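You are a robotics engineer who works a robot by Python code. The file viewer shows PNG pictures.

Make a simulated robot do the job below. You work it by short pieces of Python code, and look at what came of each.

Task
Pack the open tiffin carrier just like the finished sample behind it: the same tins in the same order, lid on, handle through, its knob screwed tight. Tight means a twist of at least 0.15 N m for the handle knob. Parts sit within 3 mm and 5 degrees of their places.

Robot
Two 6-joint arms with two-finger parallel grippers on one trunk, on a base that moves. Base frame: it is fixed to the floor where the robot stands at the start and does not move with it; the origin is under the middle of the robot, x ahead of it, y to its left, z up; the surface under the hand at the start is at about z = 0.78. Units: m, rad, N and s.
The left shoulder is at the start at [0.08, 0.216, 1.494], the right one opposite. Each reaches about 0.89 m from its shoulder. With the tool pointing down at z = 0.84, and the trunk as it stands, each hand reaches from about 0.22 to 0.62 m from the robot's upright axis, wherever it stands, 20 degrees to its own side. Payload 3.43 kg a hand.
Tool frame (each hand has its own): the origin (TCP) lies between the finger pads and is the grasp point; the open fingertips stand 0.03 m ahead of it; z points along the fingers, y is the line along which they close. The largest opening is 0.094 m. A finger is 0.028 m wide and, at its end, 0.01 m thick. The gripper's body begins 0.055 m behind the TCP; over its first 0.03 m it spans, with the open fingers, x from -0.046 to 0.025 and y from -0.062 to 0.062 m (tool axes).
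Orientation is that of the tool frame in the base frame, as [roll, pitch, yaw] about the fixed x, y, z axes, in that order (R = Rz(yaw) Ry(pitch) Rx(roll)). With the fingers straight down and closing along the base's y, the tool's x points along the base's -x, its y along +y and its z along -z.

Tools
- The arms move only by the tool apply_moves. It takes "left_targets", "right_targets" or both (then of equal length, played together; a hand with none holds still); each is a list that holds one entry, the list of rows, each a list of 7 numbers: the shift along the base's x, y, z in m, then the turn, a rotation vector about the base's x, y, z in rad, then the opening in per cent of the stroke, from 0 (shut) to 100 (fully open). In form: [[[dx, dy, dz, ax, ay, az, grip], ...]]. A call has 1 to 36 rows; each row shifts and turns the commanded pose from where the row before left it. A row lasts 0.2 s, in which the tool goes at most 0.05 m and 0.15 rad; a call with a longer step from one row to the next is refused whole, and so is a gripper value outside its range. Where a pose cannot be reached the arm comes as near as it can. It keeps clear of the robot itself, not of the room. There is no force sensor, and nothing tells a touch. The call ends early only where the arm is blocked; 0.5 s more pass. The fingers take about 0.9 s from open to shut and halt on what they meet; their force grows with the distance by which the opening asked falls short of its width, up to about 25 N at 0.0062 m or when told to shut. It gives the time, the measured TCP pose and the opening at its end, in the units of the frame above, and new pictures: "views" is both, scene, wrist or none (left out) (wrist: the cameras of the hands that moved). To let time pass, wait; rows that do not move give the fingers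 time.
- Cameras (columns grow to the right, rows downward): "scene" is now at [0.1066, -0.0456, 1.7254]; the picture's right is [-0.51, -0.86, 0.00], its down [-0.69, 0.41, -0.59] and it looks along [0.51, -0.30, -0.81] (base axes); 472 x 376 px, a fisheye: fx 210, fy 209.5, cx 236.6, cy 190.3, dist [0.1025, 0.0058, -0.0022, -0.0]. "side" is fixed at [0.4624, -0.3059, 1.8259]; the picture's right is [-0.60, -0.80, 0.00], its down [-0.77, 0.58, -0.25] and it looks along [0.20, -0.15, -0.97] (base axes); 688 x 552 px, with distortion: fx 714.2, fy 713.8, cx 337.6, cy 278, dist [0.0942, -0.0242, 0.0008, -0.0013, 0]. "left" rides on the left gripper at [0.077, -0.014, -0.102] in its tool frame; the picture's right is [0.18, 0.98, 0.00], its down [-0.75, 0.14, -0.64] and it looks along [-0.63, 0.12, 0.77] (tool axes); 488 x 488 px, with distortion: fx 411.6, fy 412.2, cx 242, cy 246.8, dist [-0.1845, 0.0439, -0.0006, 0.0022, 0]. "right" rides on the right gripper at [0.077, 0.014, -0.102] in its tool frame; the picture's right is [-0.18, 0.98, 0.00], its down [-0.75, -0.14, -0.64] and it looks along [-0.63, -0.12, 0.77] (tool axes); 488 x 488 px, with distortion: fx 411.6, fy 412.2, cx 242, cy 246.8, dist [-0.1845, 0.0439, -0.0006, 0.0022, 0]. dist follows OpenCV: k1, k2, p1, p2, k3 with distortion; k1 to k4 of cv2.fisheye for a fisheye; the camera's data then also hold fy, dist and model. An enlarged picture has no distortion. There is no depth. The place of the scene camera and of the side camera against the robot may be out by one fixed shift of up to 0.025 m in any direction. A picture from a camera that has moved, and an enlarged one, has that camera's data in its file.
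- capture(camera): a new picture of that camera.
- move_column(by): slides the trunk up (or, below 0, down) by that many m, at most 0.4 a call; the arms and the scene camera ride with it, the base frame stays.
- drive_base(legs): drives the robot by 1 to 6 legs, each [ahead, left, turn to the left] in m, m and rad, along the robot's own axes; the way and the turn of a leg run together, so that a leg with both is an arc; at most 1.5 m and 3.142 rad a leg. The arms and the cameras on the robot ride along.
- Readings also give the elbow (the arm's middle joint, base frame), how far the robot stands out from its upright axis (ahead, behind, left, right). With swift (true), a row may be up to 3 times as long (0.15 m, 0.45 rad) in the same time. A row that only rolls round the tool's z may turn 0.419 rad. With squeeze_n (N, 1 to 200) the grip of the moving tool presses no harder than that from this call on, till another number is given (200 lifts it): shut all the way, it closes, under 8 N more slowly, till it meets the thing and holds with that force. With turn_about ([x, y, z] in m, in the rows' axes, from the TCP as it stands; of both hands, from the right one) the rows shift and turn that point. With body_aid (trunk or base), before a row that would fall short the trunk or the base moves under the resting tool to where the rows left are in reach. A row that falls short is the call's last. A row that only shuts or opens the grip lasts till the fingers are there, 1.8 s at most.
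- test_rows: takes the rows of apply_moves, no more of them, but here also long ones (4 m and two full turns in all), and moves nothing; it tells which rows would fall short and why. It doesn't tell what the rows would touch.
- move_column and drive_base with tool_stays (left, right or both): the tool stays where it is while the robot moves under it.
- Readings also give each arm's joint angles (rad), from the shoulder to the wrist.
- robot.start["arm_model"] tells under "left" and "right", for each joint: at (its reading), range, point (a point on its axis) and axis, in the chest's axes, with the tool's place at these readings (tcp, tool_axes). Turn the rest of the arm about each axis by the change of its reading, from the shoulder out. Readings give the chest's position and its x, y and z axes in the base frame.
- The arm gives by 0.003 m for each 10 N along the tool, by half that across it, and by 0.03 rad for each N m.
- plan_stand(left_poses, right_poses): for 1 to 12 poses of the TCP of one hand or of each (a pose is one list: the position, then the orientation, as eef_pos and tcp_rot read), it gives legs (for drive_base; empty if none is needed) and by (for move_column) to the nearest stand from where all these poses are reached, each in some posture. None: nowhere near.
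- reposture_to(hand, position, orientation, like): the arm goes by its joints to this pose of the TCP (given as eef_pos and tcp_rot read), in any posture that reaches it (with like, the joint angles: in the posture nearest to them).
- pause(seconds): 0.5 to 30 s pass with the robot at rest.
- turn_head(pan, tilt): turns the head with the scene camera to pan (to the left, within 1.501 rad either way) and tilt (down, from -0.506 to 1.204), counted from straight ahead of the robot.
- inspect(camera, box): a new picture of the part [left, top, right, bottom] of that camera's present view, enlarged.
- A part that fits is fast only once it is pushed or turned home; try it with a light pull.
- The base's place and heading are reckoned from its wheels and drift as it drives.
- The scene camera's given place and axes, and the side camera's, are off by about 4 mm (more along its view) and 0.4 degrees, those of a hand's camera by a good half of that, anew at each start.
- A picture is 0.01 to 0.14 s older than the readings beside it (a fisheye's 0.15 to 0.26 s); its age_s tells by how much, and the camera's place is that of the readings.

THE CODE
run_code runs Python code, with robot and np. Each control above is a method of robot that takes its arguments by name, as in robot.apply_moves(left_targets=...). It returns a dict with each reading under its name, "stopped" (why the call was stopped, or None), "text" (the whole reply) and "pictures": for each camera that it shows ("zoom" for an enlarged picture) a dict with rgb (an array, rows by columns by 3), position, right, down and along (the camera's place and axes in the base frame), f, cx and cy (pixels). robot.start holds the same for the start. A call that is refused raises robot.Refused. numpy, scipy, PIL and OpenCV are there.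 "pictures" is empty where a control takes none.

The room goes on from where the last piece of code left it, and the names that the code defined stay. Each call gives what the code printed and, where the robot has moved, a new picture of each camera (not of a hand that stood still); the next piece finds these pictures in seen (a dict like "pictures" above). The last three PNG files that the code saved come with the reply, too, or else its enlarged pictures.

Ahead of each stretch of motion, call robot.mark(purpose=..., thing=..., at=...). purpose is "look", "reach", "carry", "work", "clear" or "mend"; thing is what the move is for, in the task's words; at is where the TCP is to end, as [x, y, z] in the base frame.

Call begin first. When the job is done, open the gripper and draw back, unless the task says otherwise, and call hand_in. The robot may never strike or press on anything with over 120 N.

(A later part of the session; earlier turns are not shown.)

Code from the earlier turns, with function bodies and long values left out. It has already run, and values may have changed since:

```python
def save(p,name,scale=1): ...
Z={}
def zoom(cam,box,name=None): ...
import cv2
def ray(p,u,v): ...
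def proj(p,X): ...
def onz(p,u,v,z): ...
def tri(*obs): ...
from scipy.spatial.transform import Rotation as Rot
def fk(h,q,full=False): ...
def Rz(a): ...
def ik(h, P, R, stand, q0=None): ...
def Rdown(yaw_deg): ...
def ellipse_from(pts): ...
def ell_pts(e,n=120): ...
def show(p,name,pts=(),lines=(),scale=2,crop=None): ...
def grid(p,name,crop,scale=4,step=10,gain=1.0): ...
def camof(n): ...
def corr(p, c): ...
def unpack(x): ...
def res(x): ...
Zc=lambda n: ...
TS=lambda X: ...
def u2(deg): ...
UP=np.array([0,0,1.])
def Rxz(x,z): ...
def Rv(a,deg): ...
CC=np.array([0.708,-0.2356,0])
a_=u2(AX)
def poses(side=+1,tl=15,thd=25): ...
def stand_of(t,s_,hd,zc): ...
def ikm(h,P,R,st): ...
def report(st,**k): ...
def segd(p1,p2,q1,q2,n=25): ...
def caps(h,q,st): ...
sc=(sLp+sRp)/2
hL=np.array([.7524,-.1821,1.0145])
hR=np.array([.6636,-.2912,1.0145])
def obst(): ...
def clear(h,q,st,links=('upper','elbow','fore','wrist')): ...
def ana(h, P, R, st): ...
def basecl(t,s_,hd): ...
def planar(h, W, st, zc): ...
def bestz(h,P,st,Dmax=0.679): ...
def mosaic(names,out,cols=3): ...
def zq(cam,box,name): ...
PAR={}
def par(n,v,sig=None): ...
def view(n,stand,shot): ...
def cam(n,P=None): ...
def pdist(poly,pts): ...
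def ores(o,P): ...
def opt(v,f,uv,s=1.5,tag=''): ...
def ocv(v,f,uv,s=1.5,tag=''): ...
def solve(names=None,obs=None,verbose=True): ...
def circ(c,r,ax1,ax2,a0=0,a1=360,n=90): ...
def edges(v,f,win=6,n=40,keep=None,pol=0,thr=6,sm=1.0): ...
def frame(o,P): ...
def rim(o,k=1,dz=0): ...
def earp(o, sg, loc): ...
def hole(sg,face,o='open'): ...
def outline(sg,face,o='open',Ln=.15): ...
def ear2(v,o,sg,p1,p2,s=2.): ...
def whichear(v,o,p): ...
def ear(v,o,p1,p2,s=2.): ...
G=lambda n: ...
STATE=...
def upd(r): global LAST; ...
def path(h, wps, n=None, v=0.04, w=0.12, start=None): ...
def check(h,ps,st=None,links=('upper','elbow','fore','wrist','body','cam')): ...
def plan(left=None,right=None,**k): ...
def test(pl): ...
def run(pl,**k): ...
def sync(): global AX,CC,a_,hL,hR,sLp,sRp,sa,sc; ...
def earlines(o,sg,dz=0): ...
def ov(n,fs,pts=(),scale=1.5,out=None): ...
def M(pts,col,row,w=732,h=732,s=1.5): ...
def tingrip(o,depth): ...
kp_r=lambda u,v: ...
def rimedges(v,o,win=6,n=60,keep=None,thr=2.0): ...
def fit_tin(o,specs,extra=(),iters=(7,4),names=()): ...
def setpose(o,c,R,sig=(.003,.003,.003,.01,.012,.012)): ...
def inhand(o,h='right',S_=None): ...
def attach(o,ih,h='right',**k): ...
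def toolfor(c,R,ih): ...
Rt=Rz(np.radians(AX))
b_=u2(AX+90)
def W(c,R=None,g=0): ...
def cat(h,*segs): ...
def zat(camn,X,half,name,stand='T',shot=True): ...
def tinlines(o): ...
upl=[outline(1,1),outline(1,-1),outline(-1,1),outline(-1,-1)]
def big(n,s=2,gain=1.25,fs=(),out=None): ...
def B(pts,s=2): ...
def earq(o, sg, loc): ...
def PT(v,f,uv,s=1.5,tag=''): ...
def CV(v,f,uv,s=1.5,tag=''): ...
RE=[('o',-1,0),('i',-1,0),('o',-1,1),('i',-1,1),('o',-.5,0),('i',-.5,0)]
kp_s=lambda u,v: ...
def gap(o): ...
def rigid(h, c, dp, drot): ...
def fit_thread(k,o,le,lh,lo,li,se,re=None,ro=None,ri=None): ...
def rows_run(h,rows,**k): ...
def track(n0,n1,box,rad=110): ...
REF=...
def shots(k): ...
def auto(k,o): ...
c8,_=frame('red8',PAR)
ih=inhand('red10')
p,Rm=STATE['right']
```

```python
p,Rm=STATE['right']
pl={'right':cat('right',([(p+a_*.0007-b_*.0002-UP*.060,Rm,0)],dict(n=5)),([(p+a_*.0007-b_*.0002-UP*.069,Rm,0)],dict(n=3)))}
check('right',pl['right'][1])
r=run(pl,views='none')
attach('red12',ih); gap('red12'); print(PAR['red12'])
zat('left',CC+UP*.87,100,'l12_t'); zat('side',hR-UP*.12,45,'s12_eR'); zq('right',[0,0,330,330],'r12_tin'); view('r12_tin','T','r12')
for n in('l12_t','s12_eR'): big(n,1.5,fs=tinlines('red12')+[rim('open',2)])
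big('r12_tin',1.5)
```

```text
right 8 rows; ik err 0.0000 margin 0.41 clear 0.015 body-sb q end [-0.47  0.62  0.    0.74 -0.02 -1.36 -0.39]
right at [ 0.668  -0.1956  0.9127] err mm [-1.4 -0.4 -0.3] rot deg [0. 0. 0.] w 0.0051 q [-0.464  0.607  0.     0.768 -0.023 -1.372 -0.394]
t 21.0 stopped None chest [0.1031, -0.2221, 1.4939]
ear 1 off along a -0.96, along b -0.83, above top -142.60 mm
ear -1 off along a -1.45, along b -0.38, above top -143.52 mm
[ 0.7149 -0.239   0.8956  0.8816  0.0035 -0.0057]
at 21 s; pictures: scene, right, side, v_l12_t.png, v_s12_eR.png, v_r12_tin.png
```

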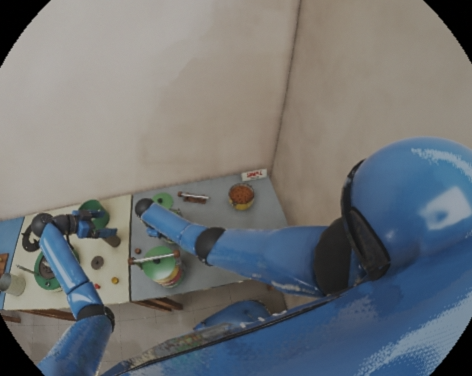

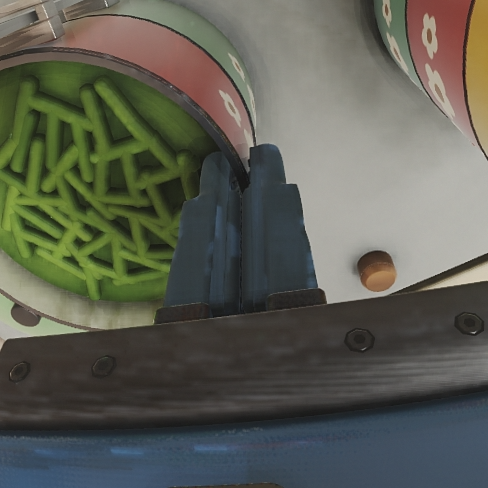

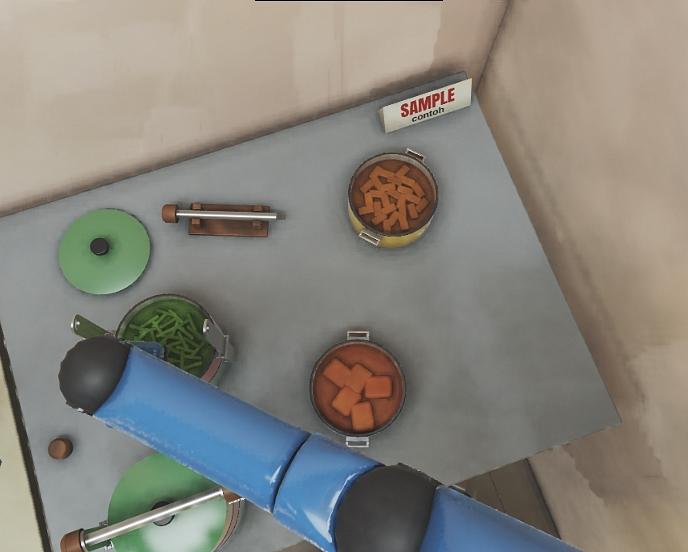

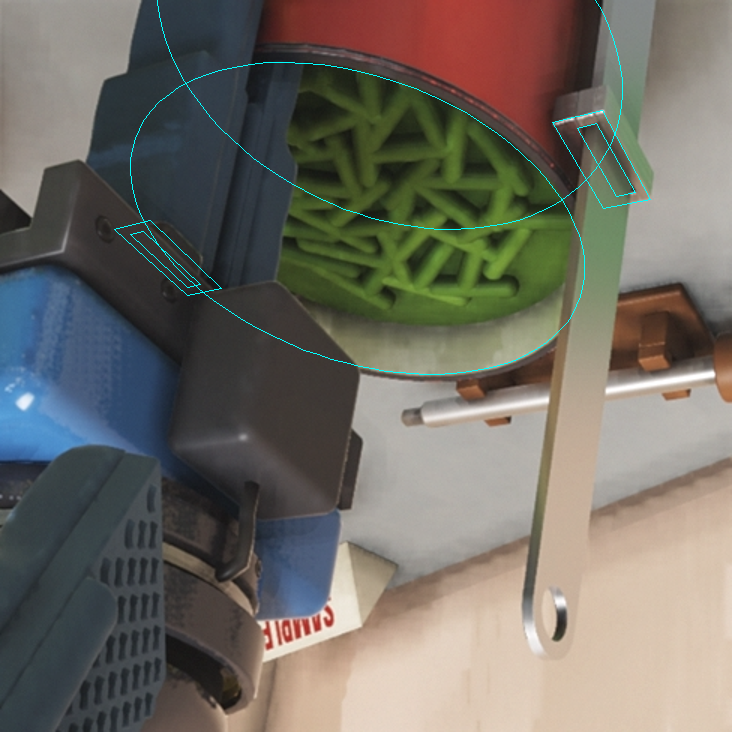

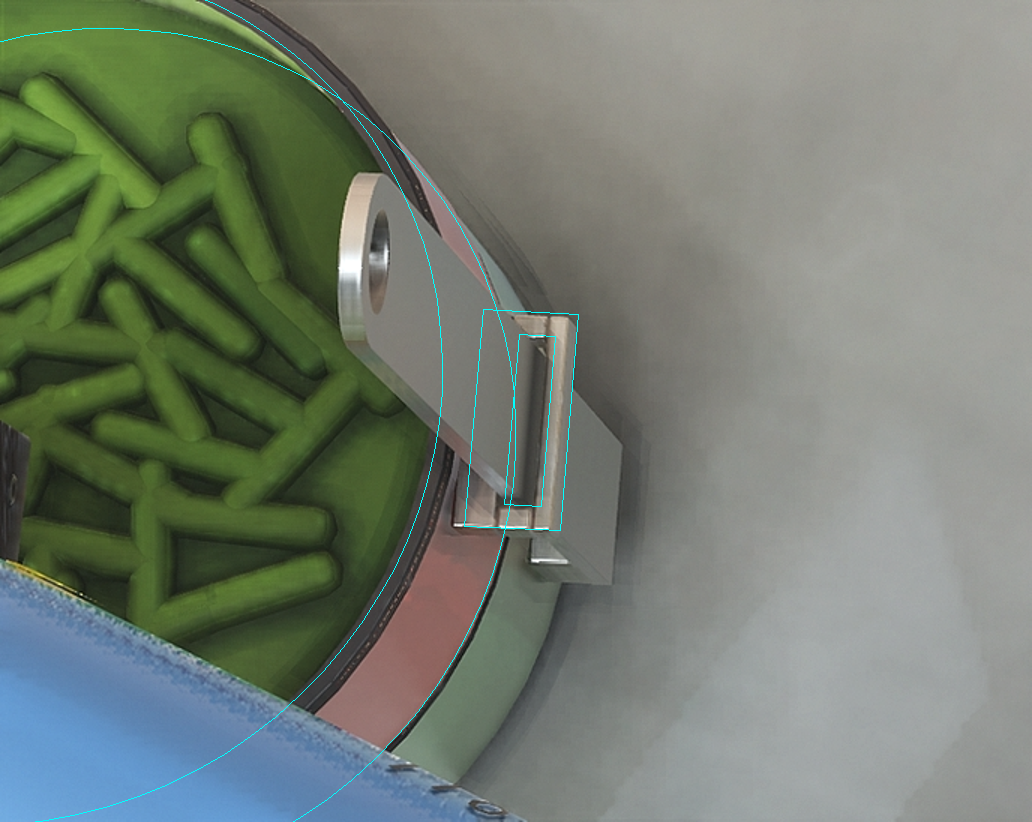

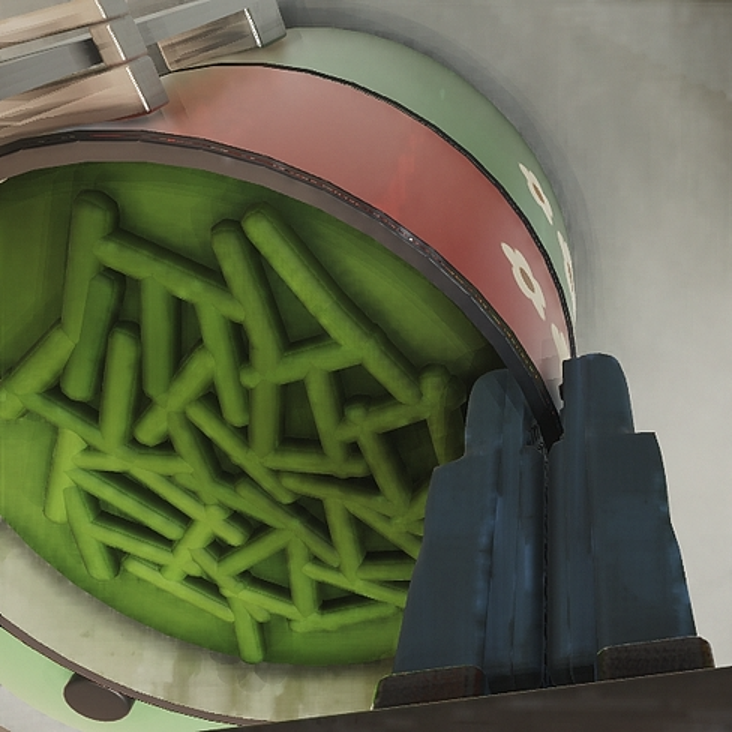

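```python
r=rows_run('right',[[0,0,-.001,0,0,0,0]]*2,views='none')
zq('right',[0,0,330,330],'r13_tin'); view('r13_tin','T','r13')
for box in[(10,110,200,330),(20,5,110,70),(330,60,400,200)]: print(track('r12_tin','r13_tin',box,20))
print(STATE['right'][0]-np.array(r['chest position']))
```

```text
right [ 0.668  -0.1956  0.9127] rpy [-3.119, -0.006, -2.274] w 0.0051 q [-0.466  0.609  0.     0.763 -0.023 -1.368 -0.393] t 21.5 stopped None
(array([ 0.0197, -0.0254], dtype=float32), 0.9971796274185181)
(array([-0.1981, -0.3245], dtype=float32), 0.9639569520950317)
(array([ 0.1118, -0.2179], dtype=float32), 0.9942706227302551)
[ 0.5655  0.0266 -0.5813]
at 22 s; pictures: scene, side, 138_zoom.png
```

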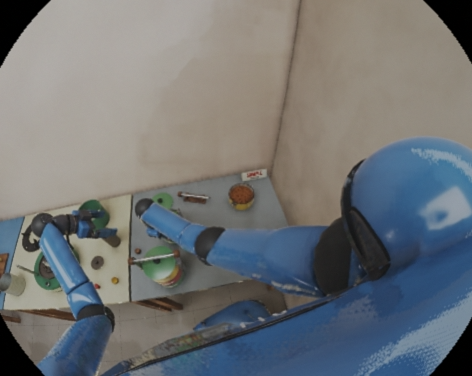

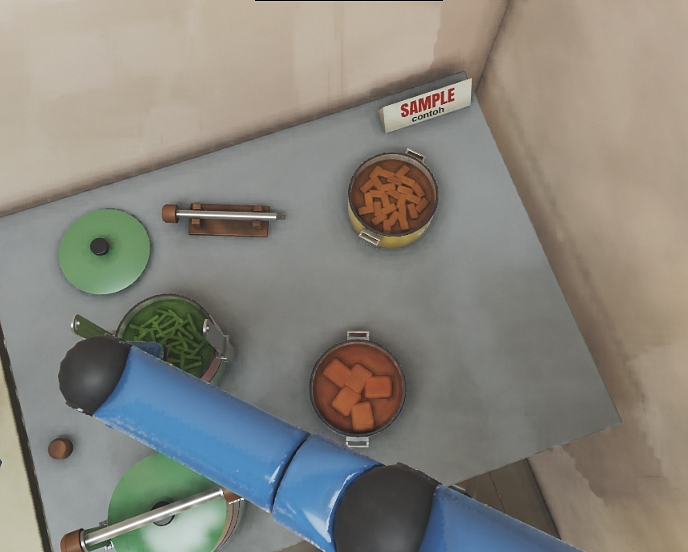

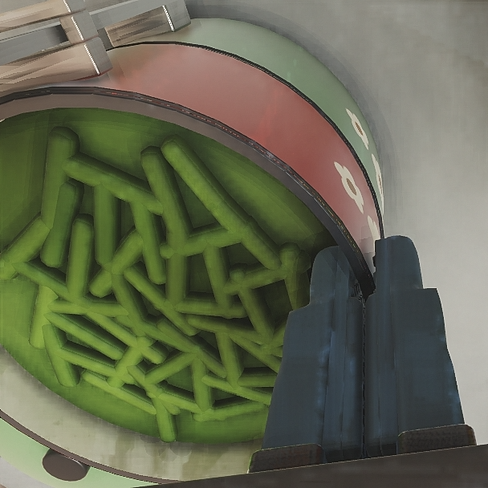

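```python
gp,gR=tingrip('yel',0.014); p,Rm=STATE['right']; print(gp)
robot.mark(purpose='clear',thing='red tin',at=[float(p[0]),float(p[1]),1.07])
r=rows_run('right',[[0,0,0,0,0,0,22]],views='none')
p,Rm=STATE['right']; Rl_=Rxz(-a_,-UP)
pl={'right':path('right',[(p+UP*.07,Rl_,24),(p+[0,-.012,.15],Rl_,28),([.675,-.30,1.072],Rxz(-u2(62),-UP),32),([.668,-.50,1.0],Rxz(-u2(96),-UP),32),(gp+UP*.038,gR,32)],v=.042,w=.13)}
test(pl)
for q,_ in pl['right'][1]: print(q)
```

```text
[ 0.6591 -0.6399  0.857 ]
right [ 0.6693 -0.1949  0.9107] rpy [-3.119, -0.006, -2.274] w 0.0209 q [-0.464  0.613  0.     0.752 -0.021 -1.361 -0.394] t 22.3 stopped None
right 17 rows; ik err 0.0000 margin 0.05 clear 0.017 body-uL q end [ 0.4   0.53  0.    0.84  0.   -1.37 -2.41]
every row is in reach
[ 0.6693 -0.1949  0.929 ]
[ 0.6693 -0.1949  0.9635]
[ 0.6693 -0.1961  1.0075]
[ 0.6693 -0.2028  1.052 ]
[ 0.6702 -0.2205  1.0654]
[ 0.6736 -0.2659  1.0707]
[ 0.675  -0.3103  1.0717]
[ 0.6744 -0.3497  1.0656]
[ 0.6731 -0.3889  1.0532]
[ 0.6715 -0.4274  1.0366]
[ 0.6697 -0.4648  1.0181]
[ 0.668  -0.5007  0.9997]
[ 0.6662 -0.535   0.98  ]
[ 0.6642 -0.5682  0.9571]
[ 0.6621 -0.6001  0.9314]
[ 0.6601 -0.6264  0.9079]
[ 0.6591 -0.6399  0.895 ]
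at 22 s; pictures: scene, right, side
```

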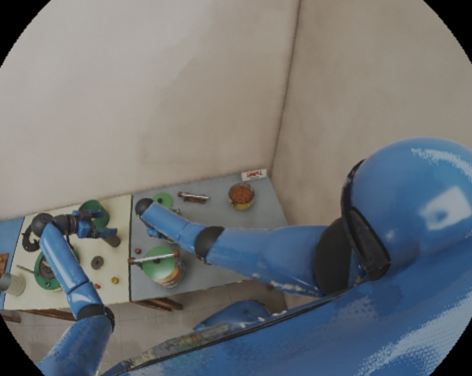

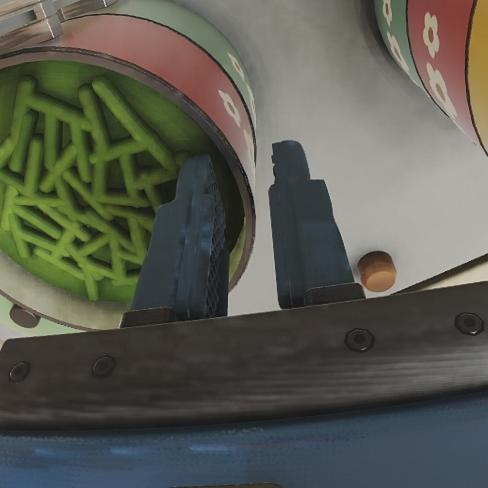

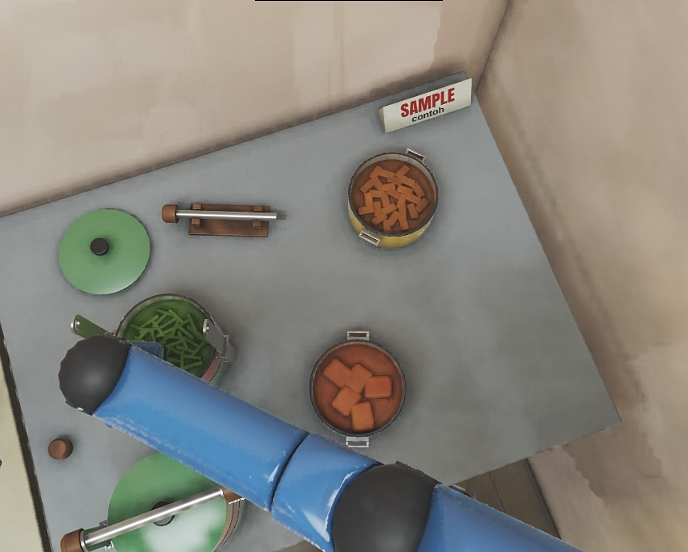

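```python
rows,ps=pl['right']
robot.mark(purpose='reach',thing='yellow tin',at=[float(x) for x in gp])
r=run(pl,views='none')
zq('right',[0,0,290,290],'r14_yel'); view('r14_yel','T','r14'); zq('right',[0,0,120,80],'r14_e'); view('r14_e','T','r14')
zq('side',[60,280,250,420],'s14_open'); view('s14_open','0',None)
par('redS',[*PAR['open'][:2],.895,PAR['open'][2],0,0],[.002,.002,.004,.01,.005,.005])
obs=fit_tin('redS',[('s14_open',lambda u,v:not(u>490 and 130<v<330))])
big('r14_yel',1.5,fs=tinlines('yel')); big('r14_e',1.5,fs=tinlines('yel')); big('s14_open',1.3,fs=tinlines('redS')+upl)
```

```text
right at [ 0.6585 -0.6391  0.8957] err mm [-0.6  0.8  0.7] rot deg [ 0.12  0.28 -0.09] w 0.0301 q [ 0.407  0.527  0.     0.845  0.002 -1.377 -2.405]
t 26.2 stopped None chest [0.1027, -0.2224, 1.4939]
redS [ 0.7105 -0.2393  0.9083] yaw,tilt [50.7351 -0.2793 -1.669 ] [1.3]
at 26 s; pictures: scene, right, side, v_r14_yel.png, v_r14_e.png, v_s14_open.png
```

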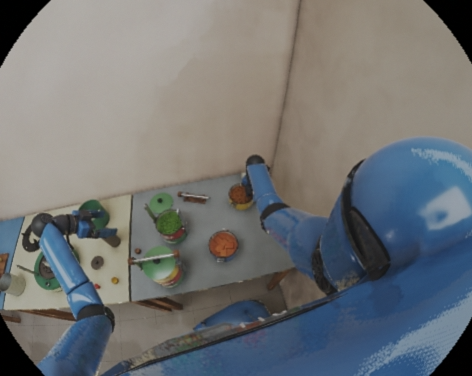

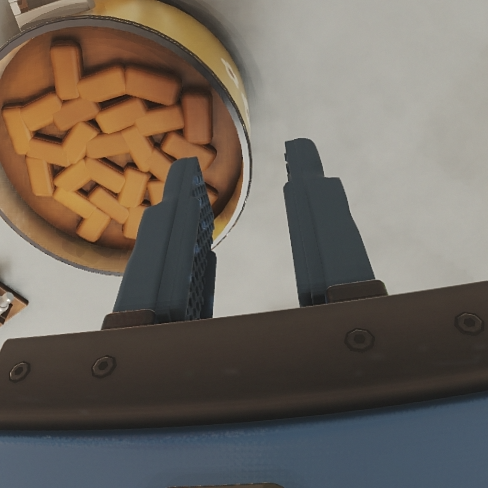

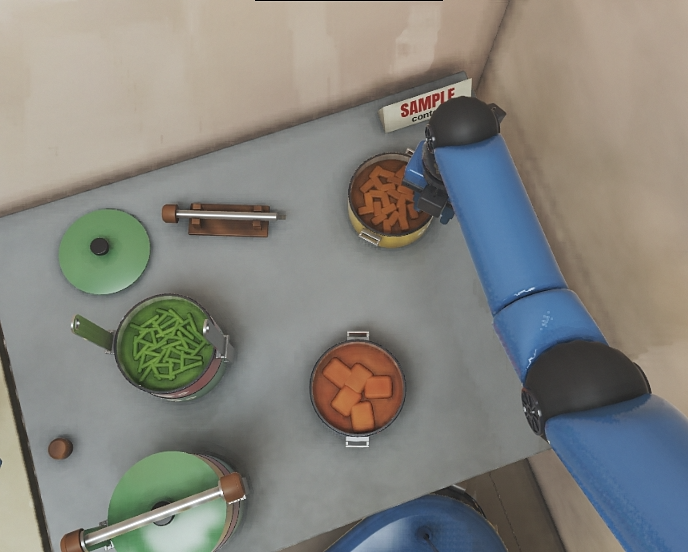

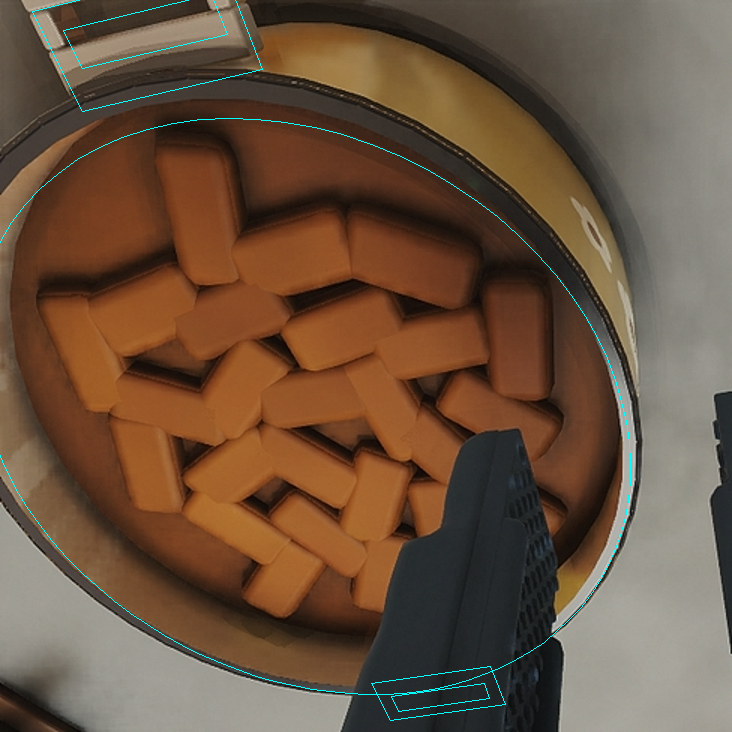

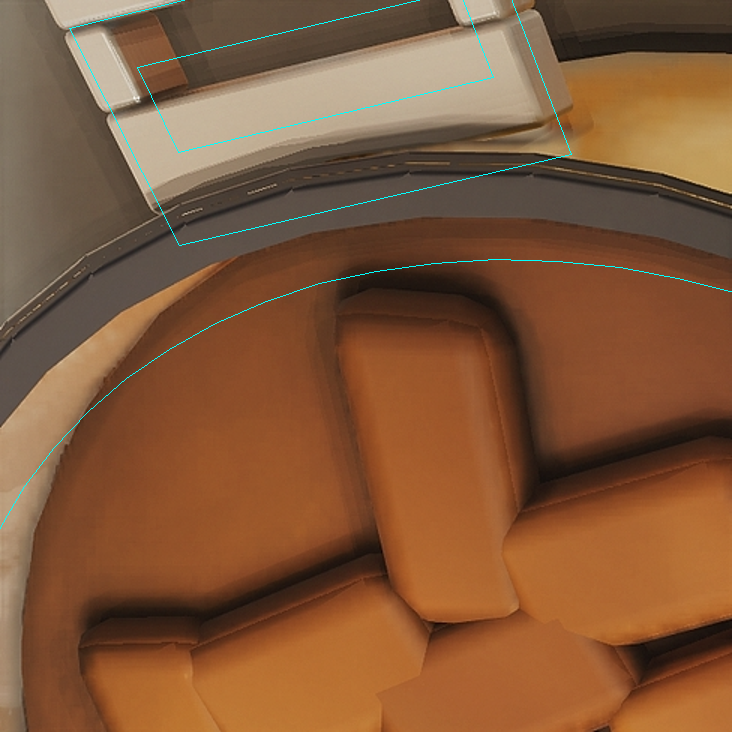

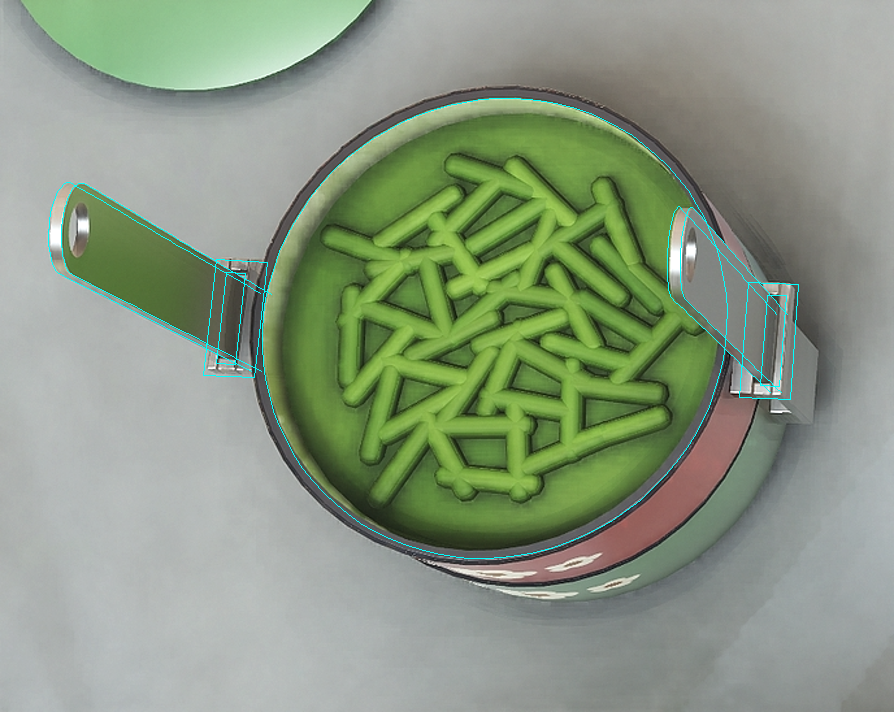

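```python
setpose('yel14',*frame('yel',PAR),sig=(.005,.005,.002,.01,.003,.003))
ex=[CV('r14_yel',rim('yel14',1),B([(200,100),(100,120),(30,185),(330,115),(450,165),(560,275),(620,400),(622,490),(100,578),(200,650),(320,685)],1.5),1.5,'in'),
    PT('r14_e',earq('yel14',-1,[('i',1,0),('o',1,0),('i',.5,0),('i',-.5,0),('i',-1,0)]),B([(106,113),(65,32),(142,104),(463,31),(502,22)],1.5),2,'ear')]
solve(['yel14'],ex); print(np.degrees(PAR['yel14'][3:]),np.degrees(PAR['yel'][2]))
big('r14_yel',1.5,fs=tinlines('yel14'))
zat('left',hL-UP*.12,45,'l14_eL'); PAR['shot_l14']=PAR['shot_l5'].copy(); par('redS',[*PAR['open'][:2],.895,PAR['open'][2],0,0]); big('l14_eL',1.5,fs=tinlines('redS')+upl)
big('s14_open',1.3,fs=tinlines('redS')+upl)
```

```text
cost 15.1 n 27
  yel14 [ 0.7171 -0.6162  0.841   2.0078 -0.0008  0.0002] +- [0.0002 0.0001 0.0005 0.0033 0.0028 0.0029]
r14_yel:in 3.2 | r14_e:ear 1.5
[115.0373  -0.0444   0.0131] 114.88368579113653
at 26 s; pictures: v_r14_yel.png, v_l14_eL.png, v_s14_open.png
```

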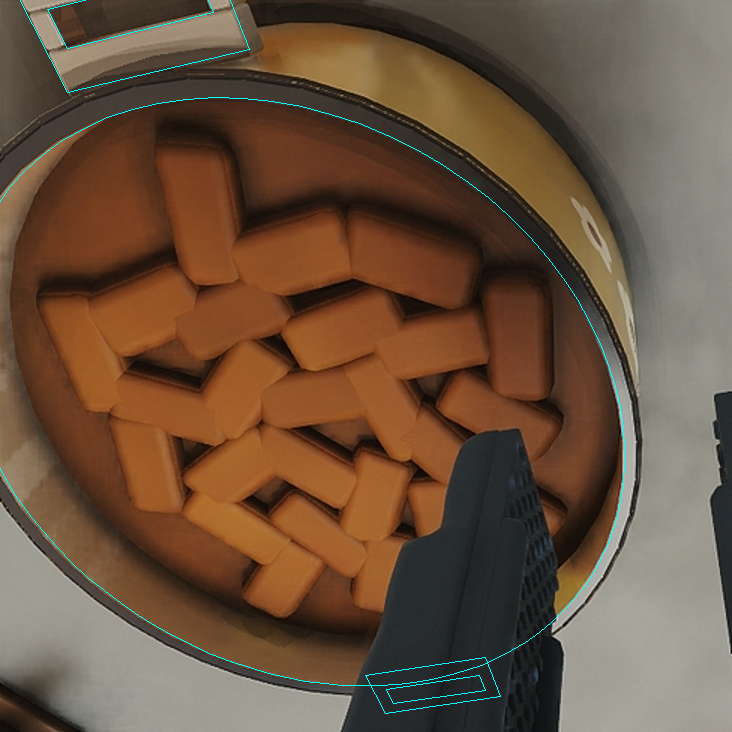

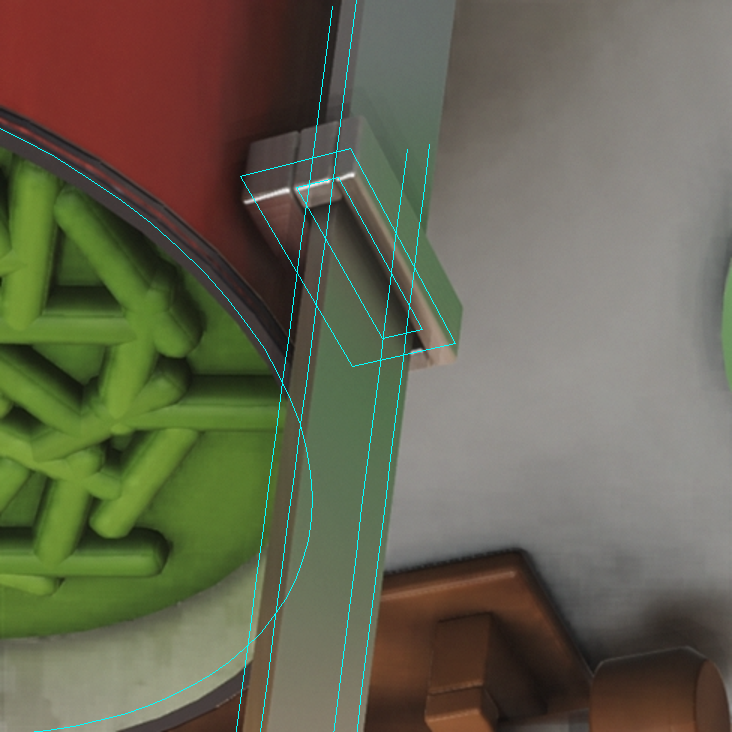

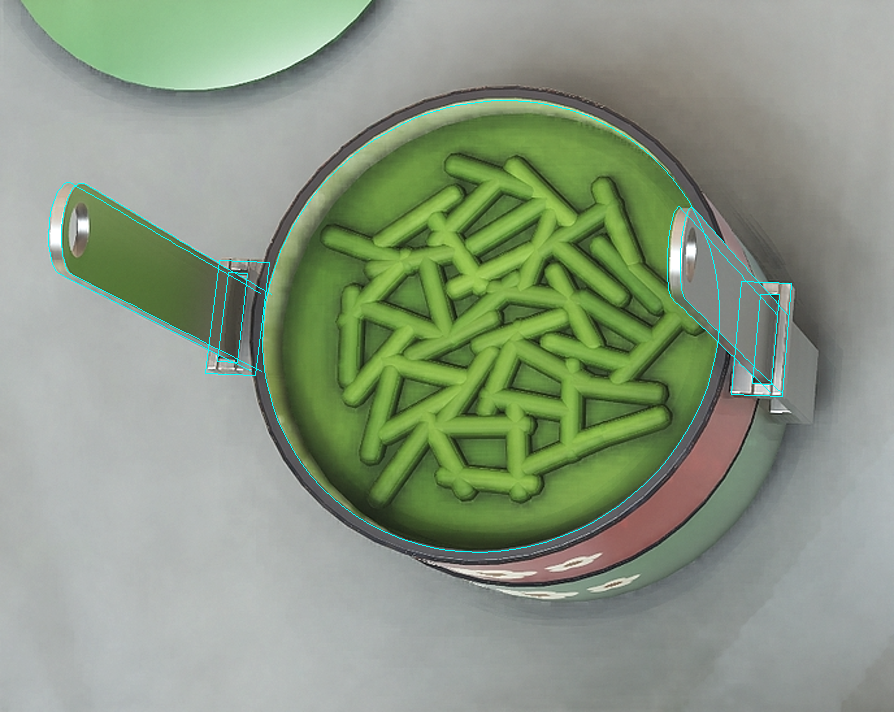

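```python
zat('left',hL+UP*.0,40,'l14_h'); big('l14_h',2); big('l14_eL',2)
zat('scene',CC+UP*.88,28,'h14_c'); big('h14_c',2)
```

```text
at 26 s; pictures: v_l14_h.png, v_l14_eL.png, v_h14_c.png
```

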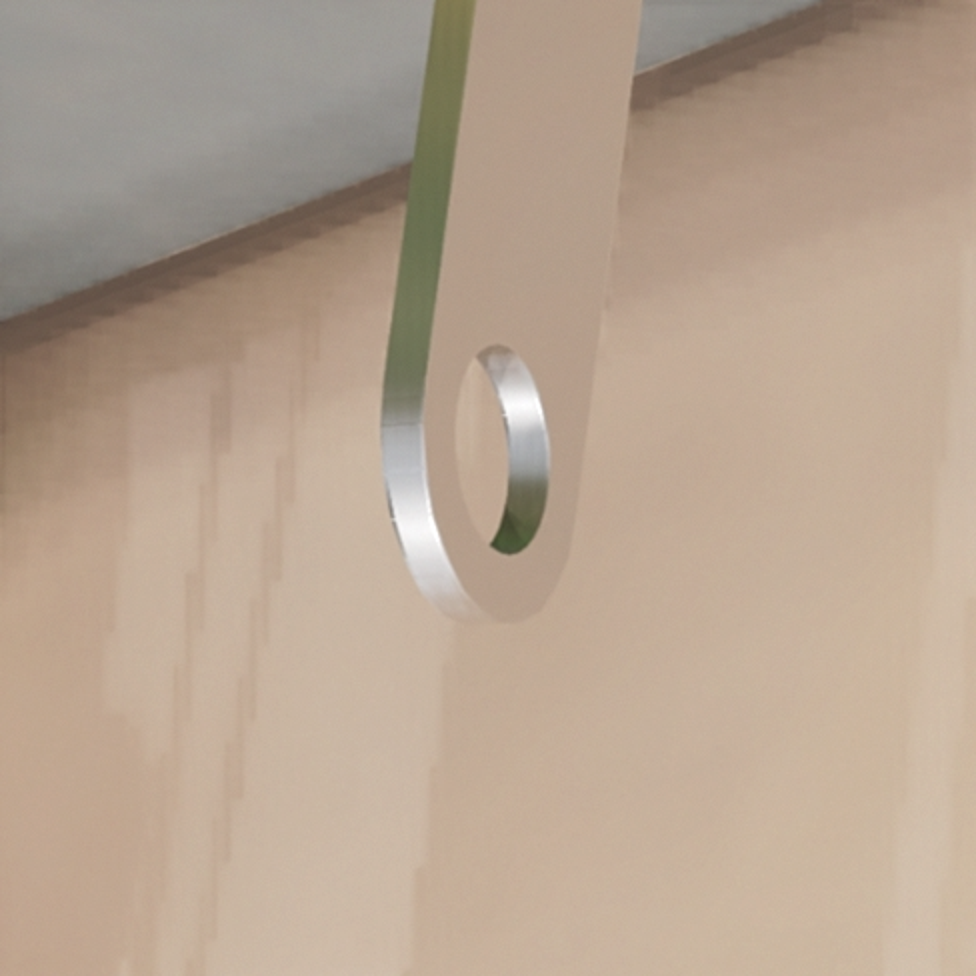

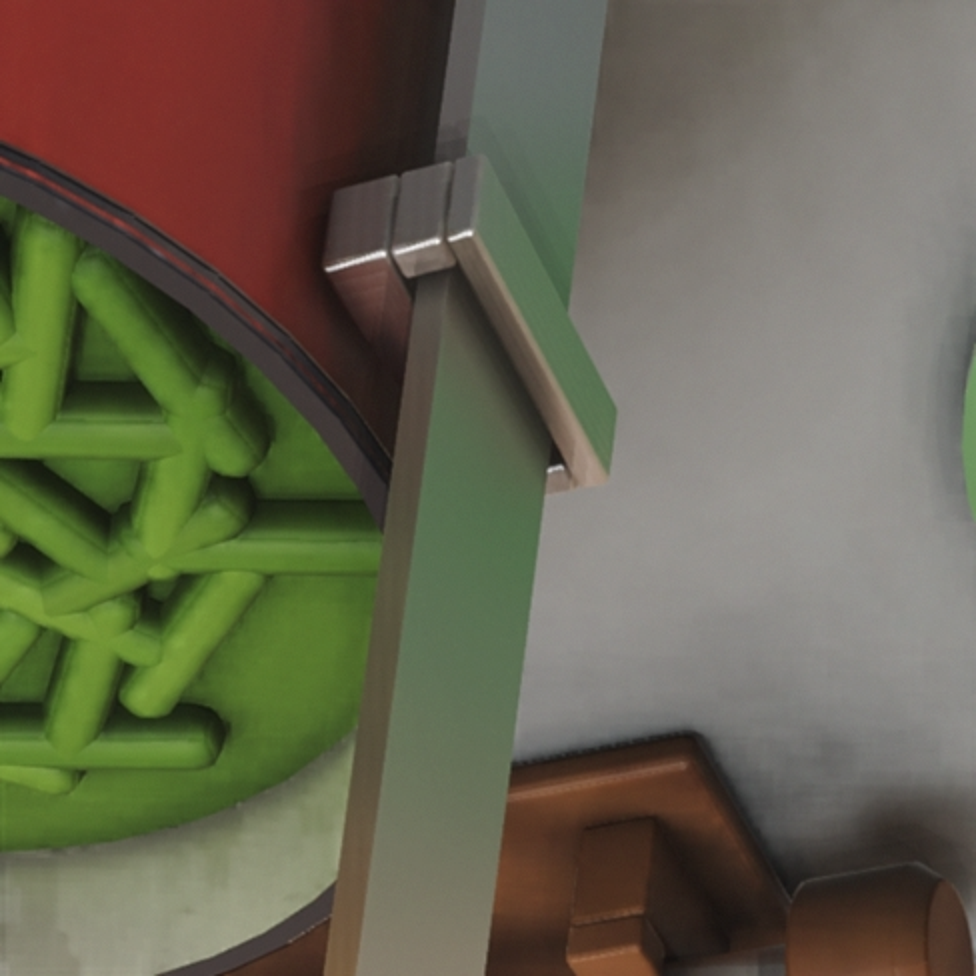

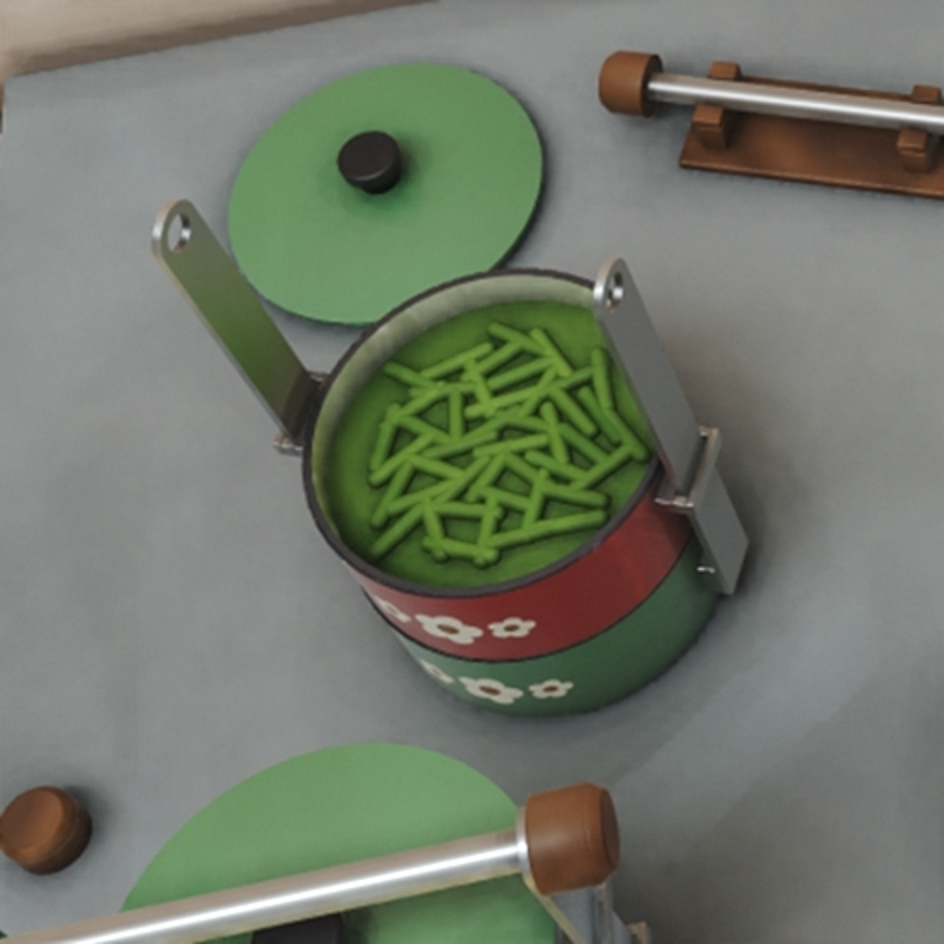

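```python
par('redS',[*PAR['open'][:2],.895,PAR['open'][2],0,0],[.0007,.0007,.005,.01,.01,.01]); par('shot_l14',np.zeros(6),[.001]*3+[.002]*3); par('shot_h14',np.zeros(6),[.002]*3+[.002]*3)
ob=[CV('l14_h',hole(1,1),B([(498,345),(550,455),(509,555),(455,440)]),1),CV('l14_h',outline(1,1),B([(476,5),(423,425),(640,5),(510,624)]),1.5),CV('l14_eL',outline(1,1,Ln=.2),B([(484,5),(447,300),(360,970),(606,5),(548,470),(486,970)]),1.5),
PT('l14_eL',earq('redS',1,[('i',1,0),('o',1,0),('O',1,0),('i',1,1),('o',1,1),('O',1,1),('O',-1,0),('O',-1,1)]),B([(390,252),(444,239),(476,231),(399,175),(453,162),(485,154),(608,483),(619,409)]),1.5),
PT('h14_c',lambda P:np.array([hole(1,0)(P)[:-1].mean(0),hole(-1,0)(P)[:-1].mean(0)]),B([(176,232),(613,291)]),1.),
CV('h14_c',rim('redS',1),B([(520,275),(400,312),(314,470),(360,562),(450,588),(560,562),(630,500)]),1.5),
PT('s14_open',earq('redS',-1,[('i',-1,0),('o',-1,0),('O',-1,0),('O',1,0)]),B([(758,396),(776,397),(786,398),(794,286)],1.3),1.5)]
solve(['redS','shot_l14','shot_h14'],ob); print(np.degrees(PAR['redS'][3:]))
gp,gR=tingrip('yel14',0.014); gp=gp; gR=Rxz(-u2(np.degrees(PAR['yel14'][3])),-UP); print(gp)
rows,ps=path('right',[(gp,gR,20)],n=3); rows.append([0,0,0,0,0,0,0]); ps.append(ps[-1])
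r=run({'right':(rows,ps)},views='none')
zq('right',[0,0,330,330],'r15_tin'); view('r15_tin','T','r15'); big('r15_tin',1.5,fs=tinlines('yel14'))
```

```text
cost 11.5 n 67
  redS [ 0.7151 -0.2388  0.8958  0.8713  0.0037 -0.0033] +- [0.0002 0.0003 0.0006 0.0038 0.0078 0.0066]
  shot_l14 [ 0.0003  0.0003  0.0009 -0.0016  0.0014  0.0002] +- [0.0006 0.0009 0.0007 0.0019 0.0012 0.0017]
  shot_h14 [0.0007 0.0013 0.0005 0.0006 0.0001 0.0004] +- [0.0016 0.0014 0.0017 0.0017 0.0015 0.0018]
l14_h: 0.4 | l14_h: 0.6 | l14_eL: 0.8 | l14_eL: 0.6 | h14_c: 0.6 | h14_c: 1.1 | s14_open: 1.4
[49.924   0.2101 -0.1884]
[ 0.6609 -0.6424  0.857 ]
right at [ 0.6628 -0.6425  0.8567] err mm [ 1.9 -0.1 -0.3] rot deg [-0.02 -0.23 -0.01] w 0.0048 q [ 0.408  0.637  0.     0.517  0.    -1.152 -2.412]
t 27.9 stopped None chest [0.1024, -0.2221, 1.4939]
at 28 s; pictures: scene, right, side, v_r15_tin.png
```

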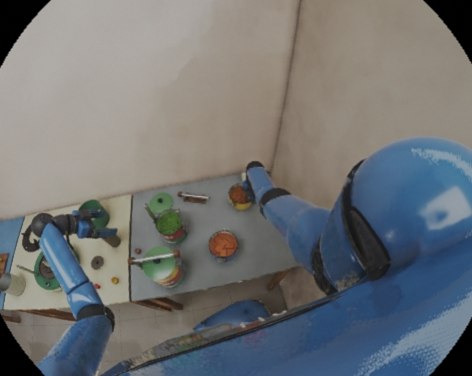

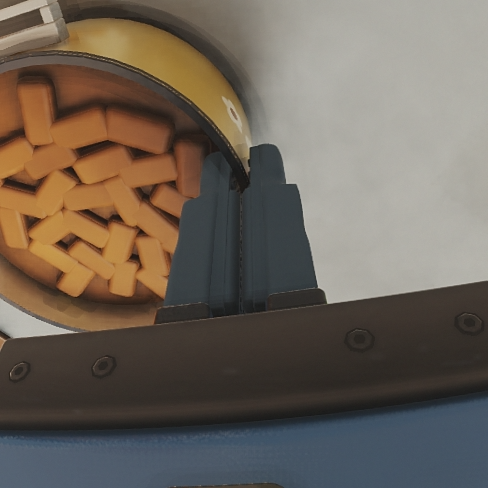

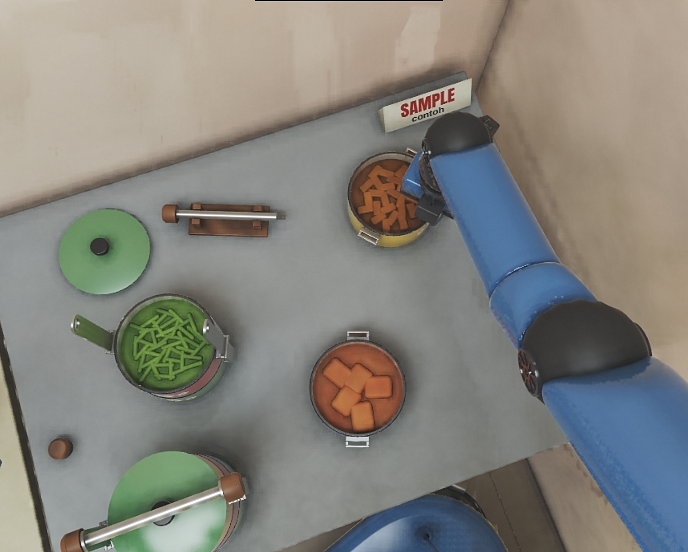

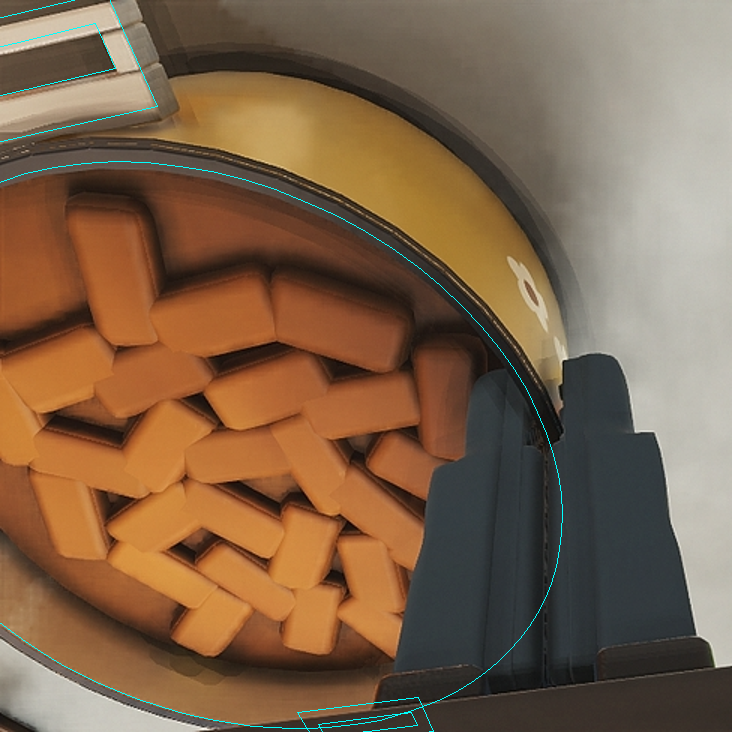

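```python
# difference of the two grips, seen by the hand camera
def fit_r(v,o,c,R,earpts):
    setpose(o,c,R,sig=(.003,.003,.002,.02,.01,.01))
    ex=[PT(v,earq(o,-1,RE),B(earpts,1.5),1.,'ear')]
    fit_tin(o,[(v,lambda u,v_:not(u>255 and v_>180) and v_<478)],extra=ex,iters=(8,4))
e3=[(108,18),(125,62),(133,13),(149,54),(90,25),(107,68)]
d,m=track('r3_red','r15_tin',(40,3,115,80),20); print(d,m)
fit_r('r3_red','red3',*frame('red',PAR),e3); fit_r('r15_tin','yel15',*frame('yel14',PAR),np.array(e3)+1.5*d)
def incam(v,o):
    p=cam(v); A=np.stack([p['right'],p['down'],p['along']],1); c,R=frame(o,PAR); return A.T@(c-p['position']),A.T@R,A
cr,Rr,Ar=incam('r3_red','red3'); cy_,Ry,Ay=incam('r15_tin','yel15'); T_=STATE['right'][1].T@Ay
dc=T_@(cy_-cr); dR=Rot.from_rotvec(T_@Rot.from_matrix(Ry@Rr.T).as_rotvec()); print('in tool: dc',dc,'drot',np.degrees(dR.as_rotvec()))
ih_red=ih; ih=(ih_red[0]+dc,Rot.from_rotvec([0,0,dR.as_rotvec()[2]]).as_matrix()@ih_red[1]); print(ih_red[0],ih[0])
sag=Rot.from_rotvec(np.radians([-.32,.08,-.04])).as_matrix()
def W(c,R=None,g=0): p,Rm=toolfor(c,Rt if R is None else R,ih); return (p,sag@Rm,g)
p,Rm=STATE['right']; STATE['right']=(p-[.001,0,0],Rm)
pl={'right':cat('right',([(p+[0,.004,.04],Rm,0),W([.755,-.50,1.0],Rz(np.radians(88))),W([.775,-.37,1.078],Rz(np.radians(60))),W(CC-b_*.035+[0,0,1.092]),W(CC+[0,0,1.087])],dict(v=.036,w=.11)),([W(CC+[0,0,1.046])],dict(n=3)))}
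check('right',pl['right'][1]); print(pl['right'][1][-1][0],Rot.from_matrix(pl['right'][1][-1][1]).as_euler('xyz'))
for p,Rm in pl['right'][1]:
    c=p+Rm@ih[0]; print(c,'gap to uprights %.3f %.3f'%(np.hypot(*(c-hR)[:2])-.0645,np.hypot(*(c-hL)[:2])-.0645),'bottom over top %.3f'%(c[2]-.061-1.022))
```

```text
[9.3793 5.168 ] 0.8525471091270447
red3 [ 0.4712 -0.6007  0.8404] yaw,tilt [46.4367 -0.241  -0.083 ] [0.5, 0.9]
yel15 [ 0.7173 -0.6152  0.8409] yaw,tilt [114.2713  -0.3451   0.2917] [0.3, 0.8]
in tool: dc [-0.0009  0.0009 -0.0019] drot [-0.6508 -0.0655  1.0065]
[ 0.0027 -0.0634  0.0185] [ 0.0019 -0.0625  0.0167]
right 20 rows; ik err 0.0000 margin 0.03 clear 0.093 body-uL q end [-0.47  0.58  0.    1.28 -0.03 -1.87 -0.42]
[ 0.6678 -0.1964  1.0614] [-3.1189 -0.018  -2.254 ]
[ 0.7195 -0.6169  0.8576] gap to uprights 0.263 0.373 bottom over top -0.225
[ 0.721  -0.6134  0.8858] gap to uprights 0.259 0.369 bottom over top -0.197
[ 0.7263 -0.6034  0.9132] gap to uprights 0.251 0.359 bottom over top -0.170
[ 0.7333 -0.5827  0.9378] gap to uprights 0.232 0.337 bottom over top -0.145
[ 0.7411 -0.5556  0.9601] gap to uprights 0.207 0.310 bottom over top -0.123
[ 0.7486 -0.5266  0.9807] gap to uprights 0.182 0.281 bottom over top -0.102
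[ 0.755 -0.5    1.   ] gap to uprights 0.159 0.254 bottom over top -0.083
[ 0.7611 -0.4759  1.0192] gap to uprights 0.140 0.230 bottom over top -0.064
[ 0.7676 -0.4505  1.0382] gap to uprights 0.121 0.204 bottom over top -0.045
[ 0.773  -0.4241  1.0554] gap to uprights 0.102 0.178 bottom over top -0.028
[ 0.7759 -0.3968  1.0694] gap to uprights 0.084 0.151 bottom over top -0.014
[ 0.7749 -0.3686  1.0784] gap to uprights 0.065 0.123 bottom over top -0.005
[ 0.7702 -0.3348  1.0845] gap to uprights 0.044 0.089 bottom over top 0.002
[ 0.7606 -0.2996  1.0894] gap to uprights 0.027 0.053 bottom over top 0.006
[ 0.7472 -0.2683  1.092 ] gap to uprights 0.017 0.023 bottom over top 0.009
[ 0.7298 -0.2472  1.0903] gap to uprights 0.012 0.008 bottom over top 0.007
[ 0.7152 -0.2378  1.0872] gap to uprights 0.008 0.008 bottom over top 0.004
[ 0.7152 -0.2378  1.0735] gap to uprights 0.008 0.008 bottom over top -0.010
[ 0.7152 -0.2378  1.0598] gap to uprights 0.008 0.008 bottom over top -0.023
[ 0.7152 -0.2378  1.0462] gap to uprights 0.008 0.008 bottom over top -0.037
at 28 s; pictures: none, as the robot has not moved
```

```python
robot.mark(purpose='carry',thing='yellow tin',at=[0.668,-0.196,0.967])
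r=run(pl,views='none')
shots(16); attach('yel16',ih)
for n in('l16_eL','s16_eR','r16_eR'): big(n,2)
```

```text
right at [ 0.6673 -0.1975  1.0596] err mm [-0.5 -1.1 -1.8] rot deg [ 0.1   0.22 -0.17] w 0.0048 q [-0.466  0.574  0.     1.29  -0.028 -1.874 -0.422]
t 32.4 stopped None chest [0.103, -0.222, 1.4939]
at 32 s; pictures: scene, right, side, v_l16_eL.png, v_s16_eR.png, v_r16_eR.png
```

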